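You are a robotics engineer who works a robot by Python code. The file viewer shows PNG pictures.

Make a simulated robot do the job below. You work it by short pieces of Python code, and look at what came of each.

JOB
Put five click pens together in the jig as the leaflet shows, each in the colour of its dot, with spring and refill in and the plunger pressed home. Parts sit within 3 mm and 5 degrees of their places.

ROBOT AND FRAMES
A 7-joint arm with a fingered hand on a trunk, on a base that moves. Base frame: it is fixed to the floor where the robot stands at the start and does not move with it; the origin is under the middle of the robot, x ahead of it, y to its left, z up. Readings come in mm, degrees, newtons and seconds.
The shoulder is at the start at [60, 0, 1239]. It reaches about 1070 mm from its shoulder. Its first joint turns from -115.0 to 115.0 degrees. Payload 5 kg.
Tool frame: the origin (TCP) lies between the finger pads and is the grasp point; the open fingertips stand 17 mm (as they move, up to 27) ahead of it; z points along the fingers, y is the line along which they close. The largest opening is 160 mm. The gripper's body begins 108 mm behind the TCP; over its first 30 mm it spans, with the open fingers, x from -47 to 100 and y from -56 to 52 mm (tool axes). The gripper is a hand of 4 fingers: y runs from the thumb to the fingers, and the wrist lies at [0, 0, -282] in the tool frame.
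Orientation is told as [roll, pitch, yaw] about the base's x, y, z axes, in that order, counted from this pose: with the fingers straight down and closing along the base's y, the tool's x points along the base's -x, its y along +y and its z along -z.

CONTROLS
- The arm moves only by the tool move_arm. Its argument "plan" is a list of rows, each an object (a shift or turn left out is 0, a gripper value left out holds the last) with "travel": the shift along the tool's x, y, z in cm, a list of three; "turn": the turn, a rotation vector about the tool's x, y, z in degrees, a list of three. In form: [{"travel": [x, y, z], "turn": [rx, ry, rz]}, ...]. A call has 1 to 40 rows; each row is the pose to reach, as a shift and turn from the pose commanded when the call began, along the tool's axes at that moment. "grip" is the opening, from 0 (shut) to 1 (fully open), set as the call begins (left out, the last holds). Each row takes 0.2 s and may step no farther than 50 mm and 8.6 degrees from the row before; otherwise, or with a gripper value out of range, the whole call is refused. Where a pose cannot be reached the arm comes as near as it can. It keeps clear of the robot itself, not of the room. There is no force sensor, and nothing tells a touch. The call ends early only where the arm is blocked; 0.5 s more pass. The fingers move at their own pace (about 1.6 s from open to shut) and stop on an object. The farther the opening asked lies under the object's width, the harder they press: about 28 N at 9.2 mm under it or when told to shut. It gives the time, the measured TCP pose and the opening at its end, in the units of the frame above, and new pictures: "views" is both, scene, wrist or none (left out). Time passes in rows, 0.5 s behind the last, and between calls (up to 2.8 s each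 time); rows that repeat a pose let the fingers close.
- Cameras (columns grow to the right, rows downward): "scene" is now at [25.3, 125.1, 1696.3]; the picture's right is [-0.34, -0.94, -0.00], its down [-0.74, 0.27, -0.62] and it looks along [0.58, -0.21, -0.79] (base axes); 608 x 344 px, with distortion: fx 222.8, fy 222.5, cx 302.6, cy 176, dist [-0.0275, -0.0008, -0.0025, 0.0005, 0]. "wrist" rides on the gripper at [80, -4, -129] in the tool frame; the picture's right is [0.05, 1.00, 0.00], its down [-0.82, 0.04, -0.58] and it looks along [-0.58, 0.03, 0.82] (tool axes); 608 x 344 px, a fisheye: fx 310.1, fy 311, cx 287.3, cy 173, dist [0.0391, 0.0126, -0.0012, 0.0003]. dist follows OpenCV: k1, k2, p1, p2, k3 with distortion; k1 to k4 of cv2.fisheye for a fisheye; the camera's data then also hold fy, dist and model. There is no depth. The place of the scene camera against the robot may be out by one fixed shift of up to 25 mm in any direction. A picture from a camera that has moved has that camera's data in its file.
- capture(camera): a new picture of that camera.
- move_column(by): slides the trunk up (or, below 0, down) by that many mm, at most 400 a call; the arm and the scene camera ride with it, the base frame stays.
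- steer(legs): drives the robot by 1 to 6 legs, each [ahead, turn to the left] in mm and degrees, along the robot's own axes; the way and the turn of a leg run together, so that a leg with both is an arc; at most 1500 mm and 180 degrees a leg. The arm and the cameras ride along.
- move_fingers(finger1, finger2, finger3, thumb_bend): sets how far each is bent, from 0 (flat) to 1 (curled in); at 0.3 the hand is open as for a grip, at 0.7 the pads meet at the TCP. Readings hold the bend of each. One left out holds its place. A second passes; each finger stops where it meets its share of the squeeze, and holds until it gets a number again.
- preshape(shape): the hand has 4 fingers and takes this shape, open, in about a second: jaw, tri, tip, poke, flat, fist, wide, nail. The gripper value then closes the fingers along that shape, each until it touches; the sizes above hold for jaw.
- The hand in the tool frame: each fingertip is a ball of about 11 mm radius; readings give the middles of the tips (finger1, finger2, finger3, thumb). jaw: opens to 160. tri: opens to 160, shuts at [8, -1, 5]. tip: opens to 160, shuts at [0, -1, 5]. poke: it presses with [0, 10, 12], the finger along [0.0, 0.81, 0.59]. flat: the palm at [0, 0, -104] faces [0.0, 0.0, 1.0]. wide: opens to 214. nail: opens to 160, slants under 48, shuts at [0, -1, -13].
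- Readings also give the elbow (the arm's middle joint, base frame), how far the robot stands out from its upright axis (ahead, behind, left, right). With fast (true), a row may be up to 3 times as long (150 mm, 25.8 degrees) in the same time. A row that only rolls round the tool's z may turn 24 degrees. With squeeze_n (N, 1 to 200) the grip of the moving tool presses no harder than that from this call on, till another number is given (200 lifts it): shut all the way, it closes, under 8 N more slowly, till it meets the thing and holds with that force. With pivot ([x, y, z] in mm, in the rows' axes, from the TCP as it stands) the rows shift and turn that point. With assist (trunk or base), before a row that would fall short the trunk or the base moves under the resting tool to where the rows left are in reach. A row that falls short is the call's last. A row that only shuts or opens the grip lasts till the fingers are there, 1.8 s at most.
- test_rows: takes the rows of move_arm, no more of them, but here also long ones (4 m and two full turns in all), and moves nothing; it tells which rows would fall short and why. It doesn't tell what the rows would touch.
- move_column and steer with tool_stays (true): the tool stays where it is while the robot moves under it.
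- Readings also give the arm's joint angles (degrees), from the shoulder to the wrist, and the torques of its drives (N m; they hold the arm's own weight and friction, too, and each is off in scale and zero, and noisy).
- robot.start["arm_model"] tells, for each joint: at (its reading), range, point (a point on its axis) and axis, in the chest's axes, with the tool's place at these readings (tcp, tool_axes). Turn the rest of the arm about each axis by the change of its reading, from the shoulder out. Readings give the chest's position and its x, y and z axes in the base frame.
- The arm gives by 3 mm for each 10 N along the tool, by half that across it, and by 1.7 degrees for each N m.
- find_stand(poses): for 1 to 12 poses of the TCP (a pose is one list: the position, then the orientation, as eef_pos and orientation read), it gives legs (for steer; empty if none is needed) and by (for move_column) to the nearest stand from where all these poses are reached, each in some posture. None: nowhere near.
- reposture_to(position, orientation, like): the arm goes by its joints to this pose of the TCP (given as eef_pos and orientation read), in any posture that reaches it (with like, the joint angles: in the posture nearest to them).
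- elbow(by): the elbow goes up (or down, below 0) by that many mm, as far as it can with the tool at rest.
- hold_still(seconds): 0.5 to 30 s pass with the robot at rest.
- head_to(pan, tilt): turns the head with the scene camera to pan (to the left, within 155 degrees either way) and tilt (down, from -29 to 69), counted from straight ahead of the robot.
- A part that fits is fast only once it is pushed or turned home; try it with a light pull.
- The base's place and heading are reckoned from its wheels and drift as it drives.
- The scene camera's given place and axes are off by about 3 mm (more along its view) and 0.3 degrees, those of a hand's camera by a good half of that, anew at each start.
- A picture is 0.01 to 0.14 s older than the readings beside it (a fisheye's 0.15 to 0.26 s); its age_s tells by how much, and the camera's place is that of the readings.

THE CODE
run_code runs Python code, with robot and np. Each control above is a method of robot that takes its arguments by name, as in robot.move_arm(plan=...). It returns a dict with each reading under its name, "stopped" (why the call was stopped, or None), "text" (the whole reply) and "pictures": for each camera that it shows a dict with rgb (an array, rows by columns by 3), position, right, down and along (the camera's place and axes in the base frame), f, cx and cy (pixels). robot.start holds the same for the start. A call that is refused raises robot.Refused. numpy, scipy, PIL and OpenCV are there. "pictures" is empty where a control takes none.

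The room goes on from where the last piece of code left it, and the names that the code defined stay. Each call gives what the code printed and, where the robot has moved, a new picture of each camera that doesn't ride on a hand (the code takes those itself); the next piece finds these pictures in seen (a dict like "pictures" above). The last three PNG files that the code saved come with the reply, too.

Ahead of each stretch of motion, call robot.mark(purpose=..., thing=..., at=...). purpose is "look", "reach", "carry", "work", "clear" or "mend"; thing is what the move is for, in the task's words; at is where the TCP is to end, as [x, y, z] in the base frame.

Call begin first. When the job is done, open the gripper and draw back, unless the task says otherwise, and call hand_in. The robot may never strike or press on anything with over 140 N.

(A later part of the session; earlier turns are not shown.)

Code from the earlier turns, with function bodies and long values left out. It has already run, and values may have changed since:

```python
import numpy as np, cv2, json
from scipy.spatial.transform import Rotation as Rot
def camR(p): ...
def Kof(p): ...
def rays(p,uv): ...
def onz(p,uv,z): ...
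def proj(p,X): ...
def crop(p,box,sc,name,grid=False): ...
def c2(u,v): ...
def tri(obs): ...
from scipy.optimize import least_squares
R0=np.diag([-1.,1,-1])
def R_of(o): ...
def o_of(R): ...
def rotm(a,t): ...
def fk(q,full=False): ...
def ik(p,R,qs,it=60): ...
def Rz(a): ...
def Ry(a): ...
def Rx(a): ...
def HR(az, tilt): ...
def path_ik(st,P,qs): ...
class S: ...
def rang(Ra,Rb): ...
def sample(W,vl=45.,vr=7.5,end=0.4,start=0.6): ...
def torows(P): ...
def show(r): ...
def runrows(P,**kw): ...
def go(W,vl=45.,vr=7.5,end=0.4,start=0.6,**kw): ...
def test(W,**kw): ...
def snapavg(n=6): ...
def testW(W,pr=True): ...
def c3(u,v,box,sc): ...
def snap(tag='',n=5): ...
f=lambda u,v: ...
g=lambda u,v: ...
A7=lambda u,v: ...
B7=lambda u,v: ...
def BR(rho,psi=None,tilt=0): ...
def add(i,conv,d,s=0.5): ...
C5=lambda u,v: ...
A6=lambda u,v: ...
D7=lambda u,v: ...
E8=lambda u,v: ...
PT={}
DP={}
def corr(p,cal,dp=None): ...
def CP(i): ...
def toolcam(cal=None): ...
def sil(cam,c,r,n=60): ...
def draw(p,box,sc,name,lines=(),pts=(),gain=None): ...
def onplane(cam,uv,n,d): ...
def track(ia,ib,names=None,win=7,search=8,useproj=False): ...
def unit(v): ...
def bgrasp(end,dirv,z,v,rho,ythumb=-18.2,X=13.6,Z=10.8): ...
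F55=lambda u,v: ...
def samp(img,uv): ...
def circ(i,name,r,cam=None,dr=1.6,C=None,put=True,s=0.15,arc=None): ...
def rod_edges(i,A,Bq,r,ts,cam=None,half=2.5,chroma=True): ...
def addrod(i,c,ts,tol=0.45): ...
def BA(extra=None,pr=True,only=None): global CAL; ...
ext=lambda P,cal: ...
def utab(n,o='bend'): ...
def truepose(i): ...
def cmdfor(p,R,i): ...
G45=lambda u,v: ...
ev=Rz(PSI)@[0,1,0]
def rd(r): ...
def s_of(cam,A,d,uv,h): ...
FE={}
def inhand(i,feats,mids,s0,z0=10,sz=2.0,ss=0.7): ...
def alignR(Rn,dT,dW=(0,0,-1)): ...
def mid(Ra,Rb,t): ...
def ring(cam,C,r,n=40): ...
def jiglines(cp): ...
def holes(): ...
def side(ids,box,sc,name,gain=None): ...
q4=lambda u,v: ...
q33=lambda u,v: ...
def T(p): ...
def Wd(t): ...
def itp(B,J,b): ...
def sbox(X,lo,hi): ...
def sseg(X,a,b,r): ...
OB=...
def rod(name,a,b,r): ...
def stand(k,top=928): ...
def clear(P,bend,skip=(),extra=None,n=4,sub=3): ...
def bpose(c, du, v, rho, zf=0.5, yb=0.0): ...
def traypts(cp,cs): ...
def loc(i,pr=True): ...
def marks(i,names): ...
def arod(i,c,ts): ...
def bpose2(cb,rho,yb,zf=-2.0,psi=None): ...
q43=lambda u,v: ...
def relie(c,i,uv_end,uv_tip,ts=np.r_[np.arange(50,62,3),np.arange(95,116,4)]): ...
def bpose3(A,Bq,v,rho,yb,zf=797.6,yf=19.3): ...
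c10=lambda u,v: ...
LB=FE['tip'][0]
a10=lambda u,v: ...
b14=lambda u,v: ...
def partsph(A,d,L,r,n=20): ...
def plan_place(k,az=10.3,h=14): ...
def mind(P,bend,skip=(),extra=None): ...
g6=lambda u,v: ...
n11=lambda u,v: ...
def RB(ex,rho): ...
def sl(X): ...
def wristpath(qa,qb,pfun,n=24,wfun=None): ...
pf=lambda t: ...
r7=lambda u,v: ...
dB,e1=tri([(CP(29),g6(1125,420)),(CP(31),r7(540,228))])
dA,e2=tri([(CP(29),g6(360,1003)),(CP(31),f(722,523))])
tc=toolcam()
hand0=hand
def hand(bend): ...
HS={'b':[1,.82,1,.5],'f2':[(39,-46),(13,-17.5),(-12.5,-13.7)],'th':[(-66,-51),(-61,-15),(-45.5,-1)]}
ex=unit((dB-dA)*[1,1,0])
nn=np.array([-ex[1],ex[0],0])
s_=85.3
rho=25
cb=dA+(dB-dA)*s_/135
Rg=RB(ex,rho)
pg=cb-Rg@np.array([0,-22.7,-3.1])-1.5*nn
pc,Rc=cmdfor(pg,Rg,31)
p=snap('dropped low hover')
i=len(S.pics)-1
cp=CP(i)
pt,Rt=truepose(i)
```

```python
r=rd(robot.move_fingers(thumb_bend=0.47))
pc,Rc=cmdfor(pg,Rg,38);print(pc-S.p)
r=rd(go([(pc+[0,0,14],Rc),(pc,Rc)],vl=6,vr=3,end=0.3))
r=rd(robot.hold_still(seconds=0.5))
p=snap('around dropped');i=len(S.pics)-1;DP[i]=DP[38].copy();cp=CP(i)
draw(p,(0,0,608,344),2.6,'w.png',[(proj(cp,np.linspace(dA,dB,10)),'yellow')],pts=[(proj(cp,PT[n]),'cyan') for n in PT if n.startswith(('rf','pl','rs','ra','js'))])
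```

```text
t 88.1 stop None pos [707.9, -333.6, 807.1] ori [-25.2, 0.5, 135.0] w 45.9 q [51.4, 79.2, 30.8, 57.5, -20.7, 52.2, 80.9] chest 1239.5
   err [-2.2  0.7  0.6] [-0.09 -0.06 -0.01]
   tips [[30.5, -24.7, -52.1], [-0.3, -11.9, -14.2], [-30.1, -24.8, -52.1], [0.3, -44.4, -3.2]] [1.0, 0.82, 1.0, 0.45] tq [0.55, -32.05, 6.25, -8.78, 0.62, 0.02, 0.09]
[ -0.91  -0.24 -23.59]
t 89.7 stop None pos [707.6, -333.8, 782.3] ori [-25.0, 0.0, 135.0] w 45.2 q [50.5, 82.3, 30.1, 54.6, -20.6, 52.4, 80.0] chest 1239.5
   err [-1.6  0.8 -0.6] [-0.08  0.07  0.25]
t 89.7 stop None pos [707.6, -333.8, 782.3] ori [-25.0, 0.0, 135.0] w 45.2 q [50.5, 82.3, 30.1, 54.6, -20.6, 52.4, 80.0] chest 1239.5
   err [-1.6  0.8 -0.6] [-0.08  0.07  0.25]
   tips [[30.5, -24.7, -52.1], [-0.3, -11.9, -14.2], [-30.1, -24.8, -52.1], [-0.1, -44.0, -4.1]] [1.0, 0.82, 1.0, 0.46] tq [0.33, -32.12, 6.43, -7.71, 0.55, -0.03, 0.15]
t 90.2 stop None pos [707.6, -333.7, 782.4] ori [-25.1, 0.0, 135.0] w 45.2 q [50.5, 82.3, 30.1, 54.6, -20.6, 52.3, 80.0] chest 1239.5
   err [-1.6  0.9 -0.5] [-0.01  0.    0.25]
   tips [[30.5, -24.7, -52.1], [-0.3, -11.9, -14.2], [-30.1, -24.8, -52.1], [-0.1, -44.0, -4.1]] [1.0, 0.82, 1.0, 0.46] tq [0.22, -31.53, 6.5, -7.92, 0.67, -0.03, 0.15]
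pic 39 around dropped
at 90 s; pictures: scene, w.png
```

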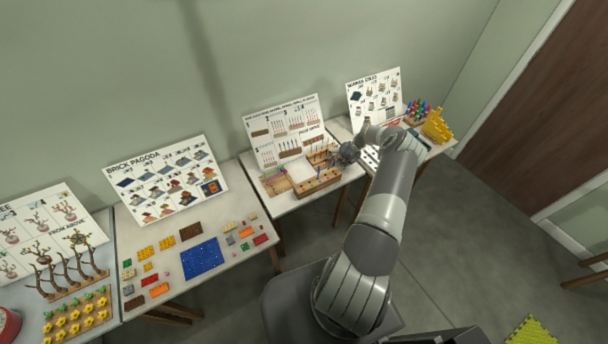

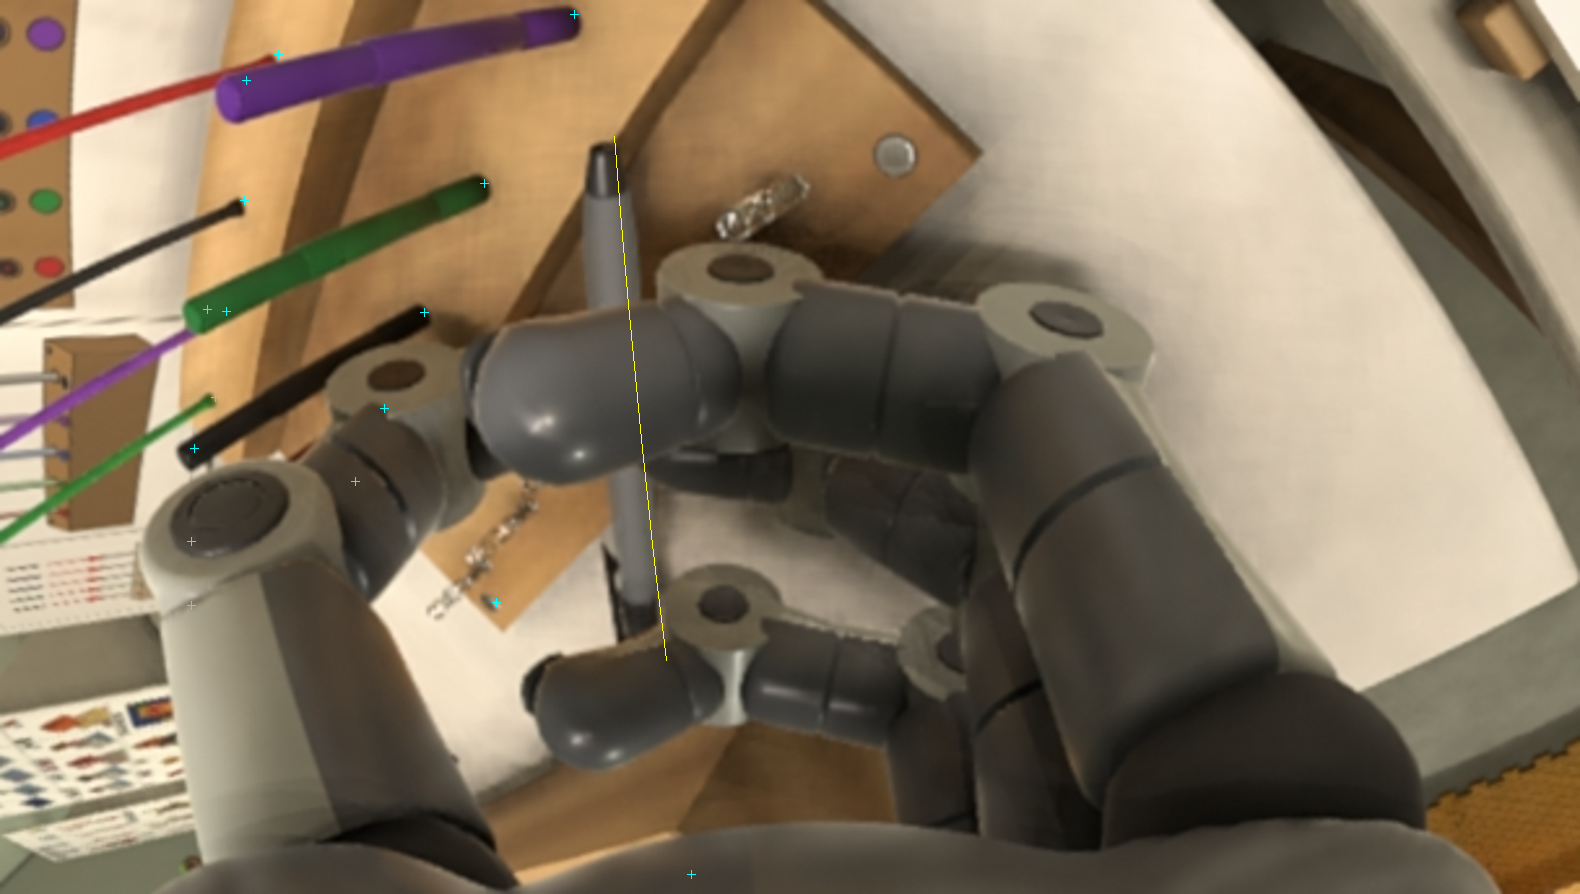

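```python
r=rd(robot.move_fingers(thumb_bend=0.515))
r=rd(robot.hold_still(seconds=1.5))
r=rd(robot.hold_still(seconds=1.0))
p=snap('dropped closed');draw(p,(60,0,460,300),3.4,'w.png')
```

```text
t 91.5 stop None pos [707.3, -333.0, 781.9] ori [-25.2, 0.1, 135.0] w 43.7 q [50.6, 82.2, 30.2, 54.7, -20.5, 52.3, 80.0] chest 1239.5
   err [-1.9  1.6 -1. ] [-0.01 -0.14  0.25]
   tips [[30.5, -24.7, -52.1], [-0.7, -11.9, -12.7], [-30.1, -24.8, -52.1], [0.3, -39.7, -3.9]] [1.0, 0.82, 1.0, 0.47] tq [1.72, -29.89, 5.67, -8.05, 0.29, -0.06, 0.17]
t 93.0 stop None pos [707.4, -332.9, 781.8] ori [-25.3, 0.1, 135.0] w 43.7 q [50.6, 82.2, 30.3, 54.7, -20.5, 52.4, 79.9] chest 1239.5
   err [-1.8  1.7 -1.1] [ 0.06 -0.21  0.25]
   tips [[30.5, -24.7, -52.1], [-0.7, -10.9, -13.5], [-30.1, -24.8, -52.1], [0.3, -39.7, -3.9]] [1.0, 0.82, 1.0, 0.47] tq [0.82, -30.39, 5.8, -7.86, 0.2, -0.15, 0.07]
t 94.0 stop None pos [707.4, -332.9, 781.8] ori [-25.1, 0.0, 135.0] w 43.7 q [50.6, 82.2, 30.2, 54.7, -20.5, 52.4, 79.9] chest 1239.5
   err [-1.8  1.7 -1.1] [-0.01  0.    0.25]
   tips [[30.5, -24.7, -52.1], [-0.7, -10.9, -13.5], [-30.1, -24.8, -52.1], [0.3, -39.7, -3.9]] [1.0, 0.82, 1.0, 0.47] tq [0.96, -30.74, 5.44, -8.05, 0.24, -0.06, 0.11]
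pic 40 dropped closed
at 94 s; pictures: scene, w.png
```

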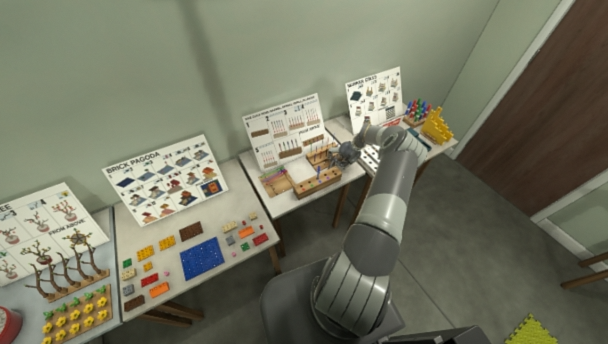

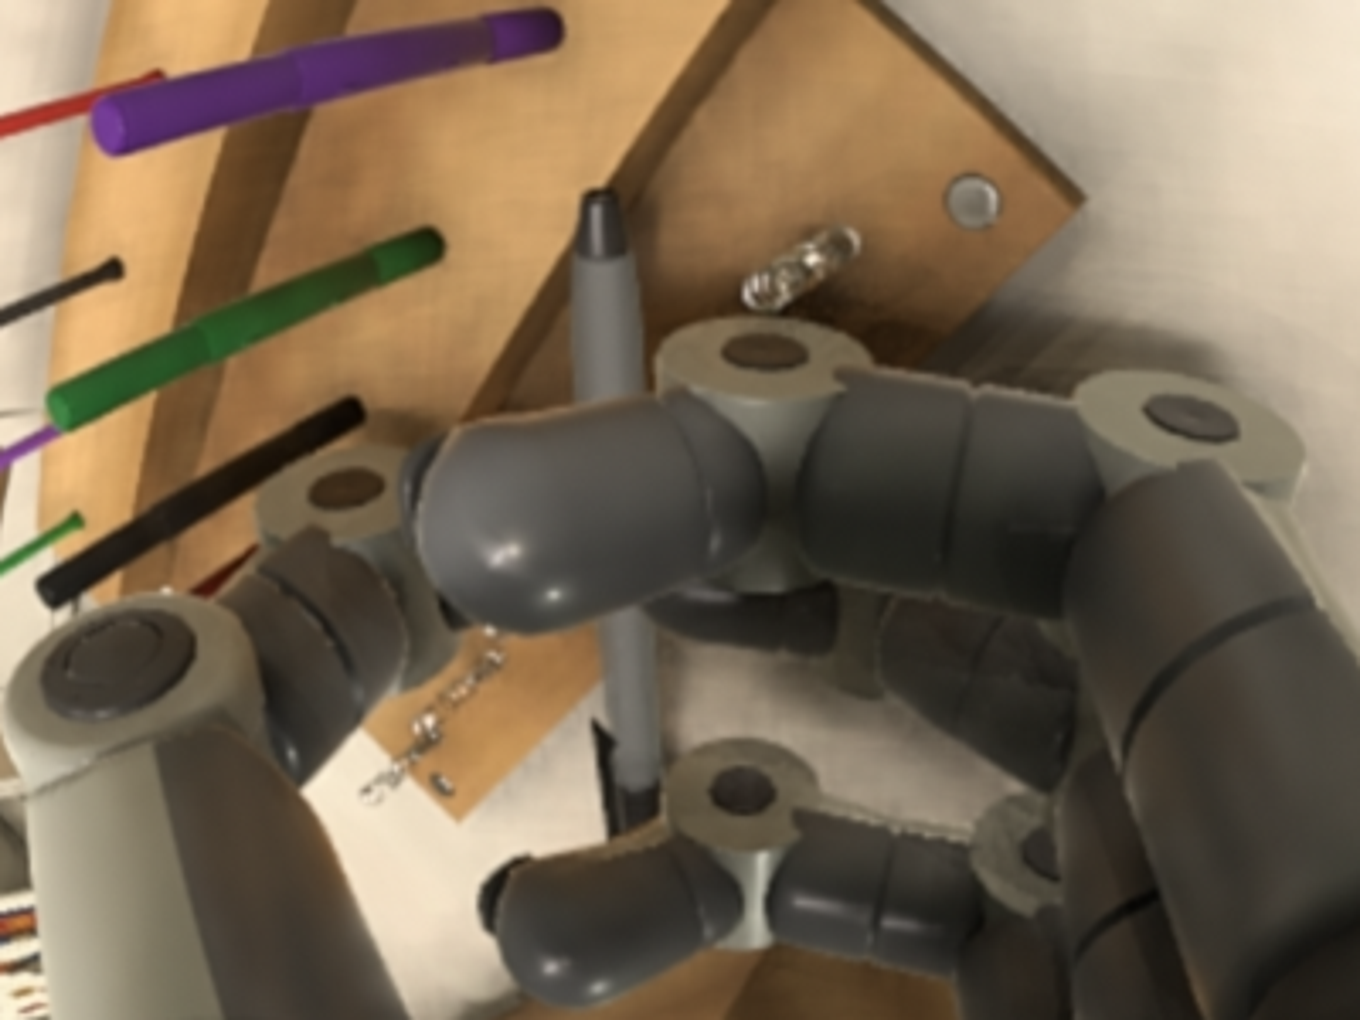

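```python
robot.mark(purpose='mend',thing='black barrel (lift from the rack)',at=(pg+[0,0,40]).round().tolist())
r=rd(runrows([(S.p+[0,0,z],S.R) for z in (2,5,8,10,10)]))
p=snap('dropped lifted');draw(p,(60,0,460,300),3.4,'w.png')
```

```text
t 95.1 stop None pos [707.4, -332.7, 793.3] ori [-25.0, -0.1, 135.0] w 43.6 q [51.3, 81.7, 31.6, 55.3, -22.6, 52.7, 81.2] chest 1242.0
   err [-1.8  1.9  0.4] [-0.01  0.14  0.25]
t 95.1 stop None pos [707.4, -332.7, 793.3] ori [-25.0, -0.1, 135.0] w 43.6 q [51.3, 81.7, 31.6, 55.3, -22.6, 52.7, 81.2] chest 1242.0
   err [-1.8  1.9  0.4] [-0.01  0.14  0.25]
   tips [[30.5, -24.7, -52.1], [0.1, -11.0, -13.0], [-30.1, -24.8, -52.1], [-0.7, -37.6, -3.9]] [1.0, 0.81, 1.0, 0.47] tq [-0.51, -31.53, 6.76, -8.79, 0.55, 0.12, 0.15]
pic 41 dropped lifted
at 95 s; pictures: scene, w.png
```

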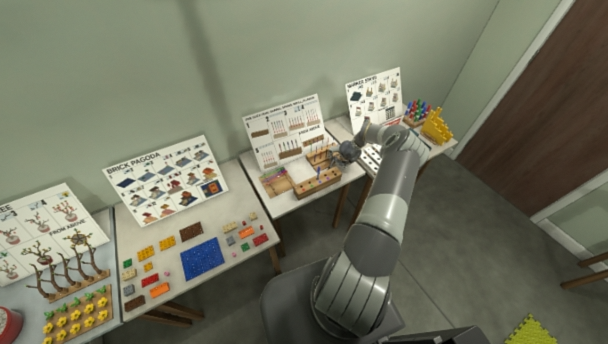

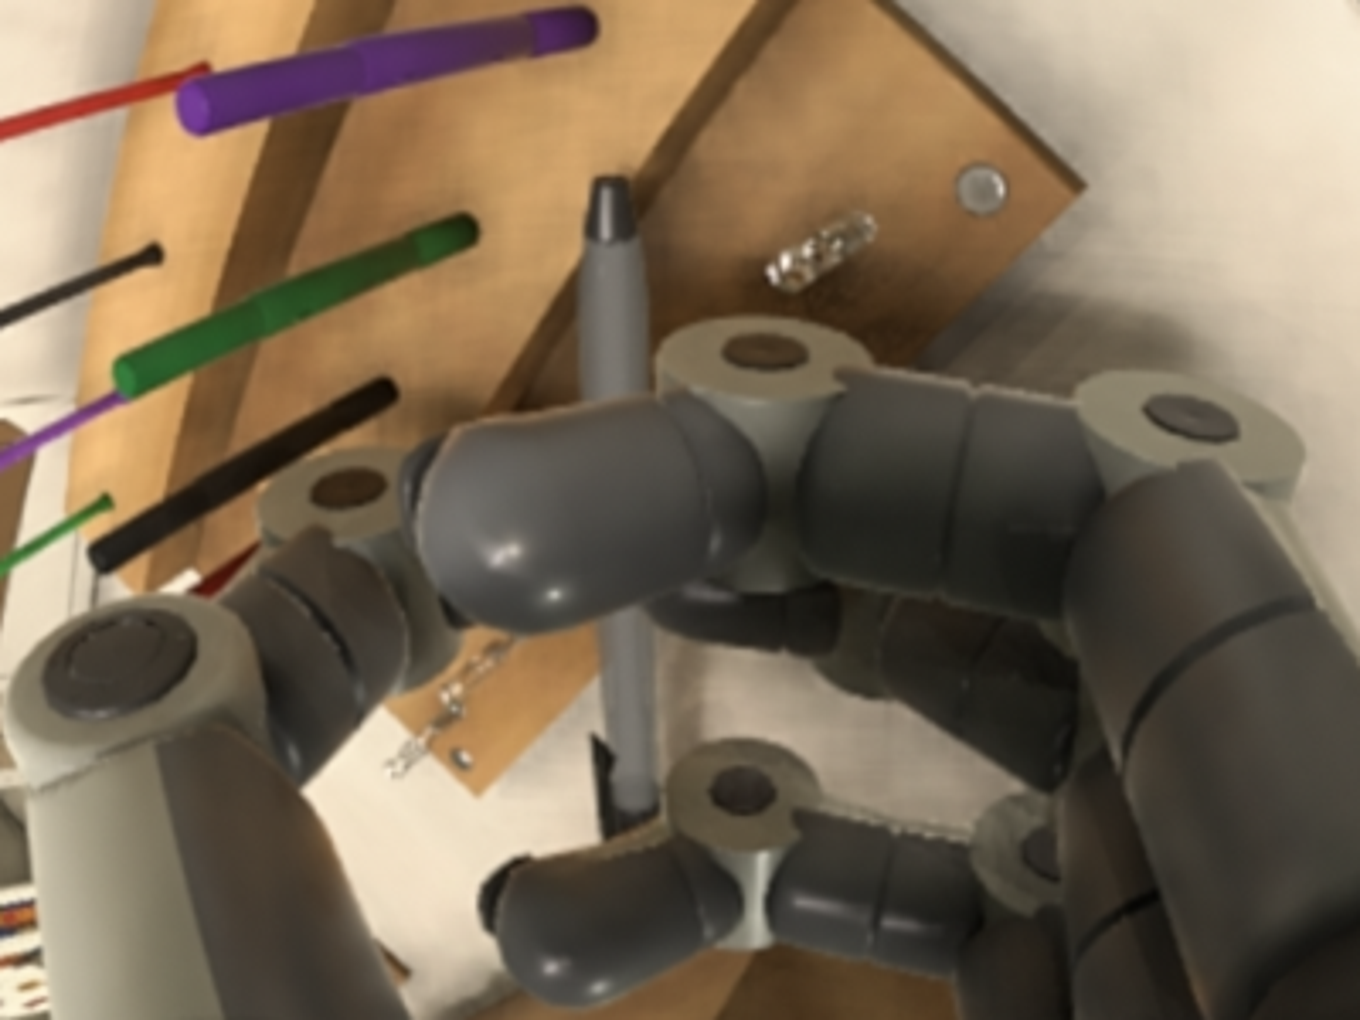

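```python
def inhand(i,feats,mids,s0,z0=10,sz=2.0,ss=0.7,sg=-1,y0=0,sp=0.06):
    tc=toolcam();rm=rays(tc,mids)
    def geom(x):
        d=unit([sg,x[3],x[4]]);return np.array([0,x[0],x[1]])-d*x[2],d
    def res(x):
        A,d=geom(x);r=[(x[1]-z0)/sz,(x[2]-s0)/ss,x[4]/sp]
        for n,uv in feats.items():
            s,h=FE[n];c=A+d*s;w=tc['position']-c;w=unit(w-d*(w@d));r.append((proj(tc,c+w*h)[0][1]-uv[1])/0.4)
        nn=unit(np.cross(A-tc['position'],d));return np.r_[r,rm@nn*310/0.4]
    so=least_squares(res,[y0,z0,s0,0,0]);A,d=geom(so.x)
    sd=np.sqrt(np.diag(np.linalg.inv(so.jac.T@so.jac)))
    print('y0,z0,s0',so.x[:3],'yaw,pitch',np.degrees(so.x[3:]),'sd',sd[:3],np.degrees(sd[3:]),'res',so.fun.round(1))
    return A,d
h34=lambda u,v:c3(u,v,(60,0),3.4)
FE['clip0']=(FE['clip'][0],0.);FE['tip0']=(135.6,0.)
A,d=inhand(41,{'tip0':h34(611,178),'col':h34(636,810),'clip0':h34(594,736)},[h34(611,200),h34(613,300),h34(615,385),h34(626,660),h34(631,780)],85.3,z0=-3,sz=1.5,ss=1.5,sg=1,y0=-23)
pin=A+d*(-A[0]/d[0]);print(pin,T(PT['bend']),T(PT['btip']))
Rf=alignR(RB(ev,18),d,ev)
sp_=-A[0]/d[0]
pf_=Wd([633.9,-182.8+sp_,798.3])
for n in ('lier','liep','lieg'): OB.pop(n,None)
rod('lier',(706,-191,798),(693,-54,798),4.6);rod('liep',T(PT['pend']),T(PT['ptip']),4.6);rod('lieg',T(PT['gend']),T(PT['gtip']),4.6)
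def turnz(Ra,Rb,t):
    # blend that goes round the vertical in the positive sense
    a=np.degrees(np.arctan2(Ra[1,0],Ra[0,0]));b=np.degrees(np.arctan2(Rb[1,0],Rb[0,0]));dl=(b-a)%360
    return Rz(dl*t)@mid(Ra,Rz(-dl)@Rb,t)
p0_=S.p+S.off+S.R@pin
WP=[(p0_+[-2,0,45],0.0),(Wd([648,-425,915]),0.1),(Wd([645,-310,960]),0.45),(Wd([636,-170,935]),0.85),(pf_+[0,0,55],1.0),(pf_+[0,0,22],1.0)]
W=[(c-turnz(S.R,Rf,t)@pin-S.off,turnz(S.R,Rf,t)) for c,t in WP]
HS['th']=[(-68,-57),(-60,-17),(-38.5,-4)];HS['f2']=[(40,-46),(14.5,-17),(-11,-13)]
P=sample(W,vl=30,vr=7,end=0.15,start=0.35);clear(P[3:],HS,extra=partsph(A,d,LB,4.5),n=6,skip=('sp2','sp3'));testW(W+[(pf_-Rf@pin-S.off,Rf)])
S_=S.p,S.R;S.p,S.R=W[-1];clear([(pf_-Rf@pin-S.off,Rf)],HS,n=6);S.p,S.R=S_
```

```text
y0,z0,s0 [-23.29  -7.38  84.15] yaw,pitch [ 0.29 -3.86] sd [0.2  1.25 0.57] [0.19 0.9 ] res [-2.9 -0.8 -1.1  1.2  5.8 -7.1 -0.2  0.1  0.1  0.5 -0.5]
[  0.   -23.29  -7.38] [ 633.53 -185.73  798.28] [633.69 -49.69 797.87]
25 rows; nearest: [(9.1, 'jig', 'part', 0), (10.8, 'pl2', 'thmid', 0), (13.7, 'lier', 'f2mid', 24), (17.9, 'bar2', 'part', 13), (18.0, 'pl4', 'part', 0), (20.5, 'pl3', 'part', 0)]
every row is in reach
1 rows; nearest: [(-5.7, 'lier', 'f2mid', 0), (0.3, 'tray', 'f2mid', 0), (3.0, 'liep', 'f2prox', 0), (3.2, 'table', 'f2mid', 0), (25.0, 'lieg', 'f2prox', 0), (46.5, 'jig', 'thmid', 0)]
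at 95 s; pictures: scene
```

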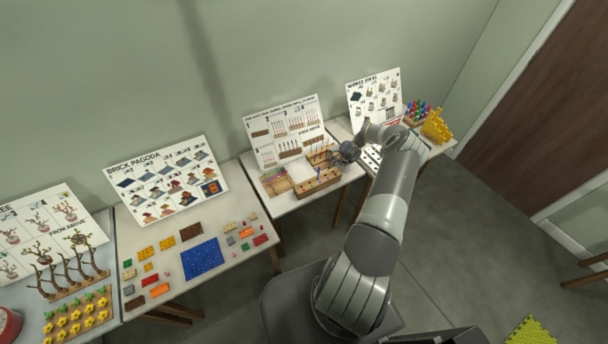

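```python
FE['colb']=(27.2,4.3)
inhand(40,{'tip0':h34(599,190),'colb':h34(638,790)},[h34(600,210),h34(606,300),h34(611,385),h34(629,660),h34(637,770)],85.3,z0=-3,sz=1.0,ss=1.5,sg=1,y0=-23,sp=0.2)
A,d=inhand(41,{'tip0':h34(611,178),'colb':h34(636,810)},[h34(611,200),h34(613,300),h34(615,385),h34(626,660),h34(631,780)],85.3,z0=-3.3,sz=1.0,ss=1.0,sg=1,y0=-23,sp=0.1)
sp_=-A[0]/d[0];pin=A+d*sp_
Rf=alignR(RB(ev,10),d,ev);pf_=Wd([633.9,-182.8+sp_,798.3])
p0_=S.p+S.off+S.R@pin
WP=[(p0_+[0,0,45],0.0),(Wd([652,-428,915]),0.1),(Wd([652,-310,965]),0.45),(Wd([638,-170,935]),0.85),(pf_+[0,0,55],1.0),(pf_+[0,0,20],1.0)]
W=[(c-turnz(S.R,Rf,t)@pin-S.off,turnz(S.R,Rf,t)) for c,t in WP]
P=sample(W,vl=30,vr=7,end=0.15,start=0.35);clear(P[3:],HS,extra=partsph(A,d,LB,4.5),n=6,skip=('sp2','sp3'));testW(W+[(pf_-Rf@pin-S.off,Rf)])
S_=S.p,S.R;S.p,S.R=W[-1];clear([(pf_-Rf@pin-S.off,Rf)],HS,n=6);S.p,S.R=S_
```

```text
y0,z0,s0 [-24.04  -3.    85.46] yaw,pitch [-0.54 -7.38] sd [0.18 0.96 0.46] [0.17 0.63] res [-0.   0.1 -0.6 -0.   0.  -0.9  0.4  0.7  0.3 -0.5]
y0,z0,s0 [-23.89  -3.24  85.27] yaw,pitch [ 0.11 -2.62] sd [0.16 0.92 0.4 ] [0.17 0.67] res [ 0.1 -0.  -0.5 -0.   0.  -0.2  0.1  0.1  0.5 -0.5]
25 rows; nearest: [(10.2, 'pl2', 'thmid', 0), (10.4, 'jig', 'part', 0), (17.0, 'pl4', 'part', 0), (17.9, 'pl3', 'part', 0), (19.9, 'lier', 'f2mid', 24), (22.6, 'bar2', 'part', 14)]
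every row is in reach
1 rows; nearest: [(4.0, 'lier', 'f2mid', 0), (6.0, 'tray', 'thtip', 0), (8.9, 'table', 'thtip', 0), (16.1, 'liep', 'f2mid', 0), (33.7, 'lieg', 'f2prox', 0), (47.1, 'jig', 'thmid', 0)]
at 95 s; pictures: scene
```

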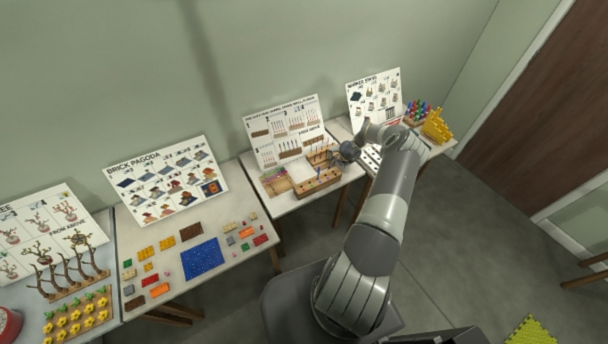

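```python
import inspect
print(S.p,S.R,S.off,A,d,pin)
for w in W: print(np.round(T(w[0]),1), np.round(Rot.from_matrix(w[1]@R0.T).as_euler('xyz',degrees=True),1))
print(len(P)); print(HS)
p=robot.capture(camera='wrist')['pictures']['wrist']; crop(p,(0,0,608,344),2,'w.png')
p=robot.capture(camera='scene')['pictures']['scene']; crop(p,(200,60,500,260),4,'s.png')
print(S.last['text'])
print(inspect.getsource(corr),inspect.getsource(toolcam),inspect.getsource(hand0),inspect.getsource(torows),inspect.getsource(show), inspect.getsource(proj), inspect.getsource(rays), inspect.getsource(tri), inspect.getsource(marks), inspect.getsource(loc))
```

```text
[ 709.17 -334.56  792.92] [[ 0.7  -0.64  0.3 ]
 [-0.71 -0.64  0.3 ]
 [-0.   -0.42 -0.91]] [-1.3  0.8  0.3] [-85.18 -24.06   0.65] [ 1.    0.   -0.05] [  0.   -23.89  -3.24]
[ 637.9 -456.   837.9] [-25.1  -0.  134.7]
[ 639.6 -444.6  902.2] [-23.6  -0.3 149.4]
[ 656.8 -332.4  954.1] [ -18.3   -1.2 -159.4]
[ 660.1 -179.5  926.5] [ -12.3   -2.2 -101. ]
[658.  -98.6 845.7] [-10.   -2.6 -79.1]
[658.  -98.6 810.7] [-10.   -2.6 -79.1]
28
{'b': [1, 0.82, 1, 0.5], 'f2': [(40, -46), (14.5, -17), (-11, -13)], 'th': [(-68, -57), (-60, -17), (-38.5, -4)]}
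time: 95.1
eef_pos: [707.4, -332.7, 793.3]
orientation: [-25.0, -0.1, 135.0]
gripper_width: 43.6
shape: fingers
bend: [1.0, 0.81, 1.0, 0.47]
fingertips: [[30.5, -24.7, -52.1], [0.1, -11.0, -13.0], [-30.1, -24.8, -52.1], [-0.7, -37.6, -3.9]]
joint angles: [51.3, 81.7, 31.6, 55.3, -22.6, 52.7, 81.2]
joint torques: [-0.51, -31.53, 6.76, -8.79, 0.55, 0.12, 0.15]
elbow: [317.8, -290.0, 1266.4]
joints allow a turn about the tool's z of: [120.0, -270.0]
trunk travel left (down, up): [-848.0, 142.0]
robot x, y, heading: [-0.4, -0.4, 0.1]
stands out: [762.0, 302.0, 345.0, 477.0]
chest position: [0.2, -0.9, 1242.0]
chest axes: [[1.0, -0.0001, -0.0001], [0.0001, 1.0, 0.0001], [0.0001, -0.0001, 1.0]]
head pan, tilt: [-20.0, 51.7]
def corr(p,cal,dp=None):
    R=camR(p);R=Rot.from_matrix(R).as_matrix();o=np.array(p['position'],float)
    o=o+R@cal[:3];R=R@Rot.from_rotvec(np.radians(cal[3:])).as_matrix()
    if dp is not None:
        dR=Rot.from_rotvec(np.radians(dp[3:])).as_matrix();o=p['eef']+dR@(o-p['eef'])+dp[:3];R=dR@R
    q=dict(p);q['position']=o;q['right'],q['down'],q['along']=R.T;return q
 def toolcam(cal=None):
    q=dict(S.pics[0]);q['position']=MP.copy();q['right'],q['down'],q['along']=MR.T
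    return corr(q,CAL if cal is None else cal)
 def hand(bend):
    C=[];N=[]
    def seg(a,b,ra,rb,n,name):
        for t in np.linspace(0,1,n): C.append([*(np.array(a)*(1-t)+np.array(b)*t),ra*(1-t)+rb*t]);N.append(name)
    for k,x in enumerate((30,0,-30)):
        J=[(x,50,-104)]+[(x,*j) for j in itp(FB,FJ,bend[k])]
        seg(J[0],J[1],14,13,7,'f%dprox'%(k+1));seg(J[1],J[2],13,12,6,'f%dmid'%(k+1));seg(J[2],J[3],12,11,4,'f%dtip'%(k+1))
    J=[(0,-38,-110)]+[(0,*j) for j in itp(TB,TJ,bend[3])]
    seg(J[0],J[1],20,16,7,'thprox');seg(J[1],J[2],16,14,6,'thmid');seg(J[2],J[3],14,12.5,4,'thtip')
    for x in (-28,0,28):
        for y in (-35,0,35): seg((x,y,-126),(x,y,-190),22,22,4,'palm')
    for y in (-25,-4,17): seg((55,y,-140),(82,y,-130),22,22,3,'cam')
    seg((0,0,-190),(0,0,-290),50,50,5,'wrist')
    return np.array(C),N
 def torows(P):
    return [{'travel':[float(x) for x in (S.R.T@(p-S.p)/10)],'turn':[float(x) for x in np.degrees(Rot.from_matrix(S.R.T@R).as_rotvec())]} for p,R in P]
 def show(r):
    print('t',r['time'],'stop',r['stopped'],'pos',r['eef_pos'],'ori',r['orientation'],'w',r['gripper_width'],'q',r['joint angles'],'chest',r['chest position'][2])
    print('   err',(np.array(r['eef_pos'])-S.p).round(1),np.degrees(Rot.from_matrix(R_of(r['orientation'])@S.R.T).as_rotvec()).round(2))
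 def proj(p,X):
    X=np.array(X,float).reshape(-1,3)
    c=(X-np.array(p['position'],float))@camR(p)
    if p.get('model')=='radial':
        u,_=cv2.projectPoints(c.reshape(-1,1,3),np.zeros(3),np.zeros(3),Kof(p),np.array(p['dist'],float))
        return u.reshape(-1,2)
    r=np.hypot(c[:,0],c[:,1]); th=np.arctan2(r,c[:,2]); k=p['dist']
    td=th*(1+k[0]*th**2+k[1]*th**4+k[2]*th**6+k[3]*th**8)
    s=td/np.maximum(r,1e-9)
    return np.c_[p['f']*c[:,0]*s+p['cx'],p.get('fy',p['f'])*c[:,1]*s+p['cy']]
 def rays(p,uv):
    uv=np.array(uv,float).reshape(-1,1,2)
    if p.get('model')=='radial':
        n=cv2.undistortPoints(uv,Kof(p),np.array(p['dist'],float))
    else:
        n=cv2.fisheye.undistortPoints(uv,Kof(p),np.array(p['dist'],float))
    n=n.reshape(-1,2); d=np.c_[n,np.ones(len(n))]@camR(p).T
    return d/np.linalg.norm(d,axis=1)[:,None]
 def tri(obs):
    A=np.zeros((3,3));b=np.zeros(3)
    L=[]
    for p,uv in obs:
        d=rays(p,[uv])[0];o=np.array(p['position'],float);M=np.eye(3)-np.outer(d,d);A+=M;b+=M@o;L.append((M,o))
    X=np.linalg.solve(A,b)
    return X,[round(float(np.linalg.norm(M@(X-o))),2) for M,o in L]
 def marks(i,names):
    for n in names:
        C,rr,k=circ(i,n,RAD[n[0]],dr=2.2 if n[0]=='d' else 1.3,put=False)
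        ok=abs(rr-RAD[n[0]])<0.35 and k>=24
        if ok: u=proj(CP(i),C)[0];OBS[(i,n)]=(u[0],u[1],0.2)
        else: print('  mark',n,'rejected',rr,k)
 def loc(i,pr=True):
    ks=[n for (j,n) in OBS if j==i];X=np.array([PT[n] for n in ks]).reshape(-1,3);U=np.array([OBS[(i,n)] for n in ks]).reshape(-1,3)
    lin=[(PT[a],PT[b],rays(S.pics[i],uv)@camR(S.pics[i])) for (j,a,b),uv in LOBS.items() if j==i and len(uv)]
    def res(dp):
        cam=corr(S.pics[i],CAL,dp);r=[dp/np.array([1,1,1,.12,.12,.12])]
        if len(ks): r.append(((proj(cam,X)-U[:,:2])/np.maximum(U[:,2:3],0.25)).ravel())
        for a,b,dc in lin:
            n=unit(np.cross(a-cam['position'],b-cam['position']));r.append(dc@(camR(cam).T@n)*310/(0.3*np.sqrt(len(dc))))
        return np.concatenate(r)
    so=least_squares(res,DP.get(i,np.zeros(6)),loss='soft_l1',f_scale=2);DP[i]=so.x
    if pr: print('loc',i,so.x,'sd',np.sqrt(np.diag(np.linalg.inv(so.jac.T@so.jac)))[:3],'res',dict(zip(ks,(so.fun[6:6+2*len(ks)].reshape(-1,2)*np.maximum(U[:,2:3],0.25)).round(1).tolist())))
at 95 s; pictures: w.png, s.png
```

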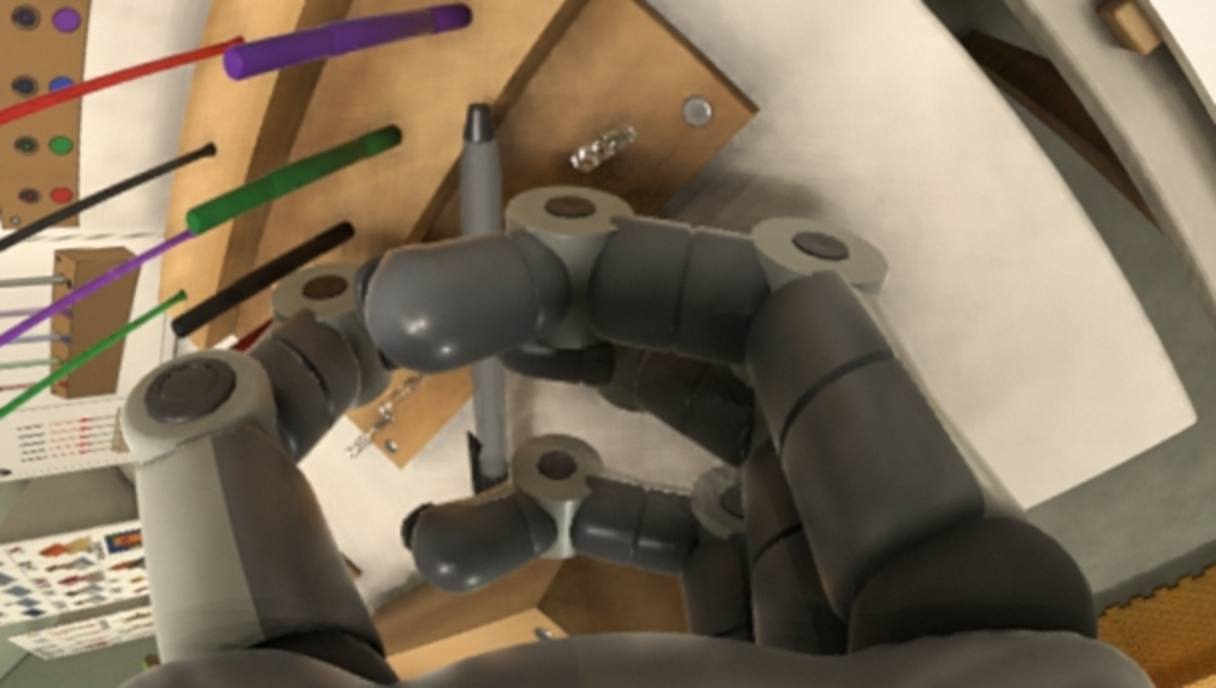

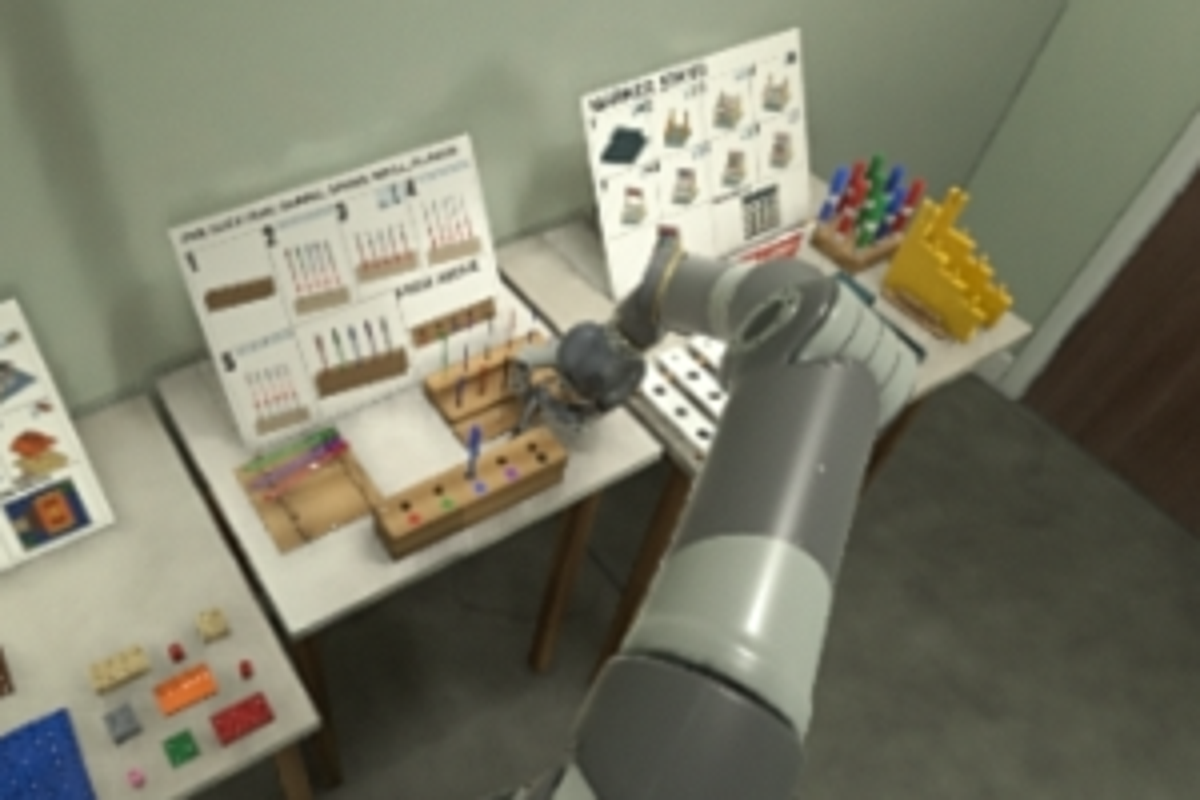

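```python
P=sample(W,vl=40,vr=7.0)
print(len(P), T(P[0][0]),T(P[-1][0]))
exs=partsph(A,d,136.4,5.5)
print(list(OB))
clear(P,HS,extra=exs,n=6)
testW(W)
```

```text
25 [ 637.92 -455.97  822.45] [658.01 -98.65 810.67]
['table', 'jig', 'tray', 'leaflet', 'rack1', 'rack2', 'rack3', 'next', 'rf0', 'pl0', 'sp0', 'rf1', 'pl1', 'sp1', 'rf2', 'pl2', 'sp2', 'rf3', 'pl3', 'sp3', 'rf4', 'pl4', 'sp4', 'bar2', 'lier', 'liep', 'lieg']
25 rows; nearest: [(1.3, 'sp3', 'part', 0), (6.8, 'sp2', 'thtip', 0), (7.1, 'pl2', 'thmid', 0), (11.8, 'rack2', 'part', 0), (14.3, 'jig', 'part', 0), (15.4, 'pl4', 'part', 0)]
every row is in reach
at 95 s; pictures: scene
```

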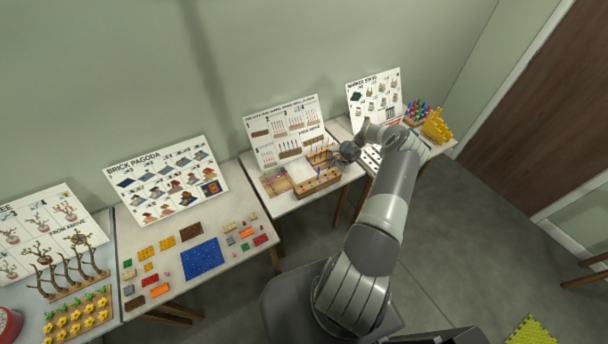

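```python
robot.mark(purpose='mend',thing='black barrel',at=[float(x) for x in P[-1][0]])
rd(runrows(P))
rd(robot.hold_still(seconds=0.5))
p=snap('black over front slot');i=len(S.pics)-1
crop(p,(0,0,608,344),2,'w.png')
```

```text
t 100.6 stop None pos [662.7, 20.9, 808.4] ori [-10.1, -2.6, -79.2] w 43.6 q [17.6, 72.2, 35.5, 74.5, -65.3, 69.0, 0.7] chest 1240.0
   err [-2.3  0.3 -2.3] [-0.06  0.08 -0.07]
t 100.6 stop None pos [662.7, 20.9, 808.4] ori [-10.1, -2.6, -79.2] w 43.6 q [17.6, 72.2, 35.5, 74.5, -65.3, 69.0, 0.7] chest 1240.0
   err [-2.3  0.3 -2.3] [-0.06  0.08 -0.07]
   tips [[30.5, -24.7, -52.1], [0.1, -11.0, -13.0], [-30.1, -24.8, -52.1], [-0.7, -37.6, -3.9]] [1.0, 0.81, 1.0, 0.47] tq [1.17, -29.16, 7.17, -6.59, -0.06, 0.15, 0.19]
t 101.1 stop None pos [662.9, 20.8, 808.7] ori [-10.1, -2.6, -79.4] w 43.6 q [17.7, 72.1, 35.5, 74.6, -65.3, 68.9, 0.8] chest 1240.0
   err [-2.1  0.2 -2. ] [-0.06  0.08 -0.27]
   tips [[30.5, -24.7, -52.1], [0.1, -11.0, -13.0], [-30.1, -24.8, -52.1], [-0.7, -37.6, -3.9]] [1.0, 0.81, 1.0, 0.47] tq [0.23, -29.42, 7.17, -7.59, -0.05, 0.12, 0.17]
pic 42 black over front slot
at 101 s; pictures: scene, w.png
```

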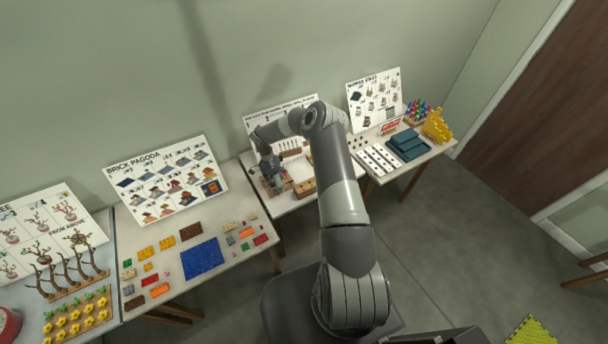

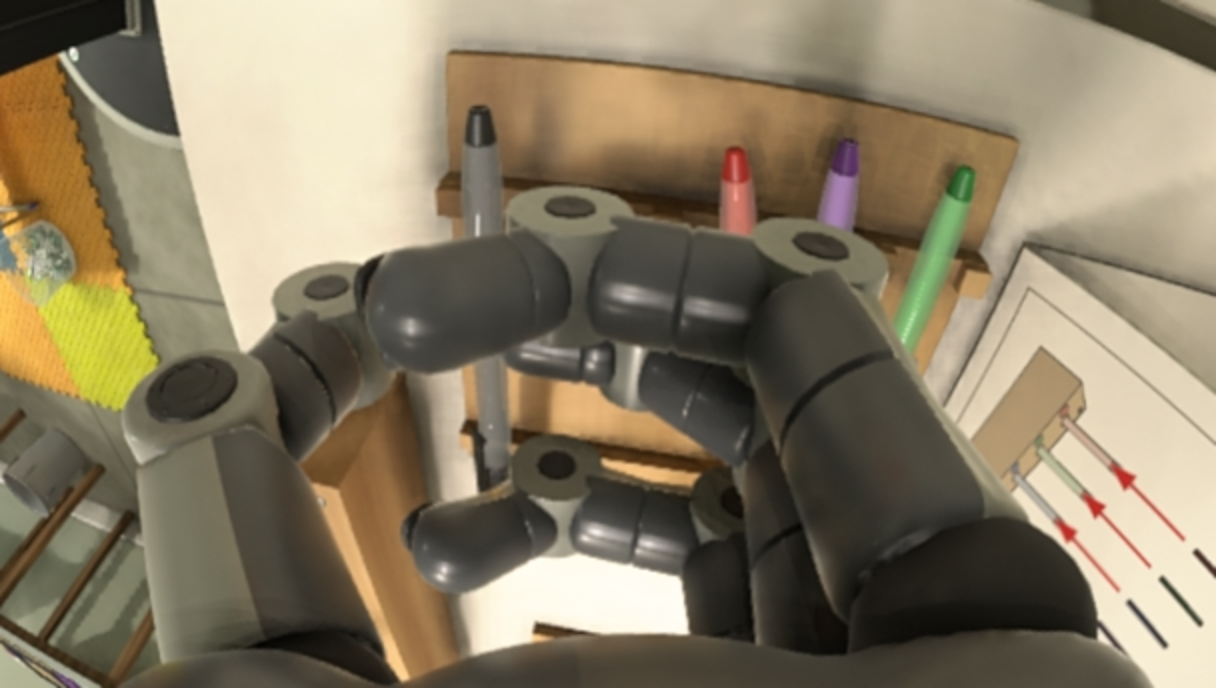

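```python
cp=CP(42);pt,Rt=truepose(42)
print('true',T(pt),'A',T(pt+Rt@A),'tip',T(pt+Rt@(A+d*136.4)),'pin',T(pt+Rt@pin))
print({k:np.round(T(v),1).tolist() for k,v in PT.items()})
L=[(proj(cp,[Wd([633.7,v,798]) for v in np.linspace(-183,-46,20)]),'yellow')]
for v in (-178.5,-171,-81,-73):
    L.append((proj(cp,[Wd([u,v,793.5]) for u in np.linspace(620,760,20)]),'cyan'))
draw(cp,(170,0,420,280),4,'w.png',lines=L,pts=[(proj(cp,PT['trayFL']),'red')])
```

```text
true [657.27 -97.98 809.51] A [ 633.95 -183.07  816.8 ] tip [634.51 -46.67 816.86] pin [634.3  -97.79 816.84]
{'bclip': [633.6, -139.3, 804.5], 'bcol': [634.2, -157.3, 796.4], 'bend': [633.5, -185.7, 798.3], 'btip': [633.7, -49.7, 797.9], 'd0': [546.5, -190.2, 836.9], 'd1': [546.3, -236.2, 837.0], 'd2': [546.2, -282.3, 837.0], 'd3': [546.2, -328.4, 837.0], 'gclip': [745.6, -139.9, 804.5], 'gcol': [745.9, -158.2, 796.4], 'gend': [744.7, -186.3, 798.3], 'gtip': [745.1, -50.5, 797.9], 'h0': [568.5, -190.2, 837.1], 'h1': [568.3, -236.2, 837.0], 'h2': [568.4, -282.4, 837.0], 'h3': [568.6, -328.4, 837.0], 'jigBL': [590.5, -157.2, 837.0], 'jscrewL': [580.4, -166.4, 837.1], 'kclip': [661.3, -139.4, 804.5], 'kcol': [662.0, -157.7, 796.4], 'kend': [660.7, -187.0, 798.3], 'ktip': [661.5, -50.1, 797.9], 'leafBL': [778.0, -72.0, 784.4], 'pclip': [717.6, -139.7, 804.5], 'pcol': [717.7, -158.1, 796.4], 'pend': [716.9, -186.5, 798.2], 'pl0b': [699.0, -350.4, 801.3], 'pl0t': [699.8, -350.7, 857.7], 'pl1b': [699.2, -386.5, 801.2], 'pl1t': [699.6, -386.7, 857.7], 'pl2b': [699.1, -422.3, 801.3], 'pl2t': [699.6, -422.7, 857.6], 'pl3b': [699.2, -458.3, 801.3], 'pl3t': [699.3, -458.4, 857.7], 'pl4b': [699.1, -494.5, 801.3], 'pl4t': [699.3, -494.8, 857.7], 'post0': [759.0, -80.6, 797.9], 'post1': [727.6, -82.8, 805.5], 'post2': [688.0, -107.1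, 842.7], 'post3': [676.3, -78.5, 795.6], 'ptip': [716.9, -49.6, 797.7], 'rackBL': [758.2, -327.5, 813.3], 'rclip': [689.5, -145.1, 804.5], 'rcol': [690.0, -163.3, 796.4], 'rend': [689.1, -192.1, 798.4], 'rf0b': [742.4, -350.4, 816.1], 'rf0t': [742.2, -350.4, 899.0], 'rf1b': [742.4, -386.6, 816.1], 'rf1t': [742.2, -386.3, 898.9], 'rf2b': [742.4, -422.6, 816.1], 'rf2t': [742.0, -422.0, 899.0], 'rf3b': [742.4, -459.1, 816.1], 'rf4b': [742.6, -494.8, 816.1], 'rscrewL': [649.0, -335.4, 787.9], 'rtip': [689.6, -55.2, 798.0], 'trayBL': [764.2, -43.0, 783.9], 'trayBR': [763.5, -192.6, 783.8], 'trayFR': [614.9, -192.8, 783.9], 'jigFL': [535.0, -157.5, 837.1], 'trayFL': [614.9, -44.0, 783.9], 'H0': [568.5, -190.2, 837.1], 'H1': [568.3, -236.2, 837.2], 'H2': [568.2, -282.3, 837.1], 'H3': [568.2, -328.5, 837.1], 'H4': [568.3, -374.3, 837.1], 'rf3t': [741.8, -458.5, 899.0], 'rf4t': [742.1, -494.7, 899.0], 'h4': [568.2, -374.2, 837.0], 'd4': [546.3, -374.3, 837.0], 'jscrewR': [580.9, -398.6, 840.0]}
at 101 s; pictures: w.png
```

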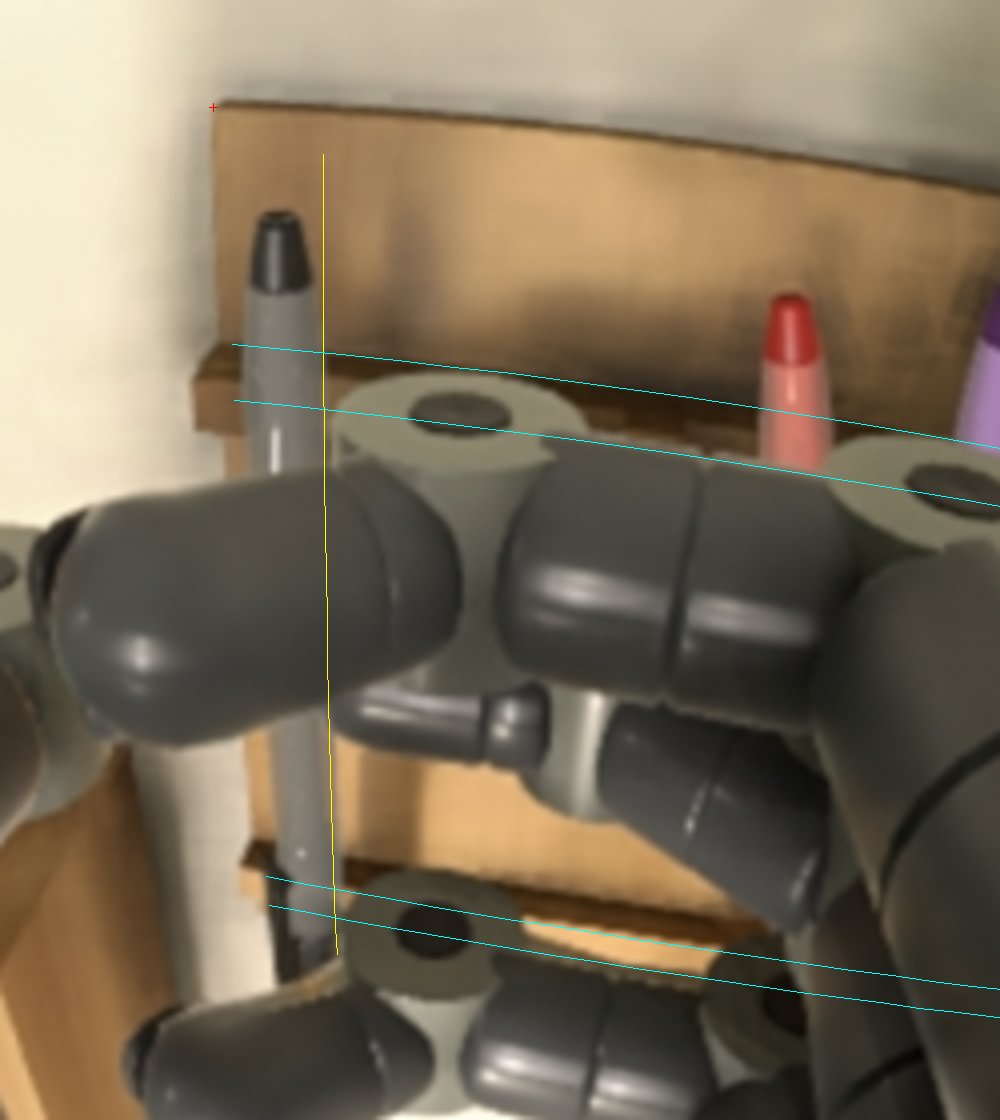

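```python
for i,p in enumerate(S.pics): print(i,p['tag'],np.round(T(p['eef'])))
print(FE)
```

```text
0 leaflet [ 645. -289. 1023.]
1 jig [ 619. -267.  928.]
2 leaflet close [ 706. -252.  883.]
3 leaflet close rest [ 706. -252.  883.]
4 pre blue [ 621. -119.  894.]
5 curl [ 622. -119.  894.]
6 hover blue [ 628. -113.  839.]
7 at blue [ 627. -110.  805.]
8 blue closed [ 628. -109.  804.]
9 blue closed rest [ 628. -109.  804.]
10 blue closed 2 [ 631. -110.  804.]
11 blue lifted [ 628. -111.  818.]
12 blue lifted 2 [ 628. -111.  818.]
13 blue over hole [ 559. -281.  914.]
14 blue in [ 560. -279.  860.]
15 blue seated [ 559. -278.  853.]
16 blue pull [ 560. -279.  856.]
17 blue released [ 561. -279.  853.]
18 hover black [ 665. -125.  833.]
19 black closed [ 662. -125.  806.]
20 black lifted [ 661. -125.  828.]
21 black missed [ 661. -125.  828.]
22 black closed [ 659. -125.  806.]
23 black lifted [ 660. -125.  828.]
24 black missed 2 [ 660. -125.  828.]
25 black closed [ 666. -123.  806.]
26 black lifted [ 666. -124.  817.]
27 black lifted rest [ 666. -124.  817.]
28 black over hole [ 558. -368.  922.]
29 look dropped [ 644. -424.  896.]
30 hover dropped [ 634. -456.  842.]
31 hover dropped rest [ 634. -456.  842.]
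32 scoop shape [ 634. -456.  842.]
33 scoop shape [ 634. -456.  842.]
34 scoop shape [ 634. -456.  842.]
35 scoop shape [ 634. -456.  842.]
36 scoop shape [ 634. -456.  842.]
37 dropped low hover [ 637. -455.  807.]
38 dropped low hover [ 637. -455.  807.]
39 around dropped [ 637. -455.  782.]
40 dropped closed [ 636. -454.  782.]
41 dropped lifted [ 637. -454.  793.]
42 black over front slot [656. -98. 809.]
{'lineA': (np.float64(8.167068366014343), 6.8), 'ring2': (np.float64(22.779725129873228), 4.5), 'col': (np.float64(27.205511393639444), 4.2), 'clipline': (np.float64(37.97369405185064), 6.5), 'clip': (np.float64(46.01604744741717), 6.5), 'tip': (np.float64(136.41420364182318), 0.5), 'cone': (np.float64(125.85408539122646), 0), 'top': (0.0, 0.0), 'clip0': (np.float64(46.01604744741717), 0.0), 'tip0': (135.6, 0.0), 'colb': (27.2, 4.3)}
at 101 s; pictures: none, as the robot has not moved
```

```python
draw(S.pics[18],(130,0,460,300),3.6,'a.png',gain=0.8)
draw(S.pics[27],(130,0,460,300),3.6,'b.png',gain=0.8)
draw(S.pics[4],(150,0,480,300),3.6,'c.png',gain=0.8)
```

```text
at 101 s; pictures: a.png, b.png, c.png
```

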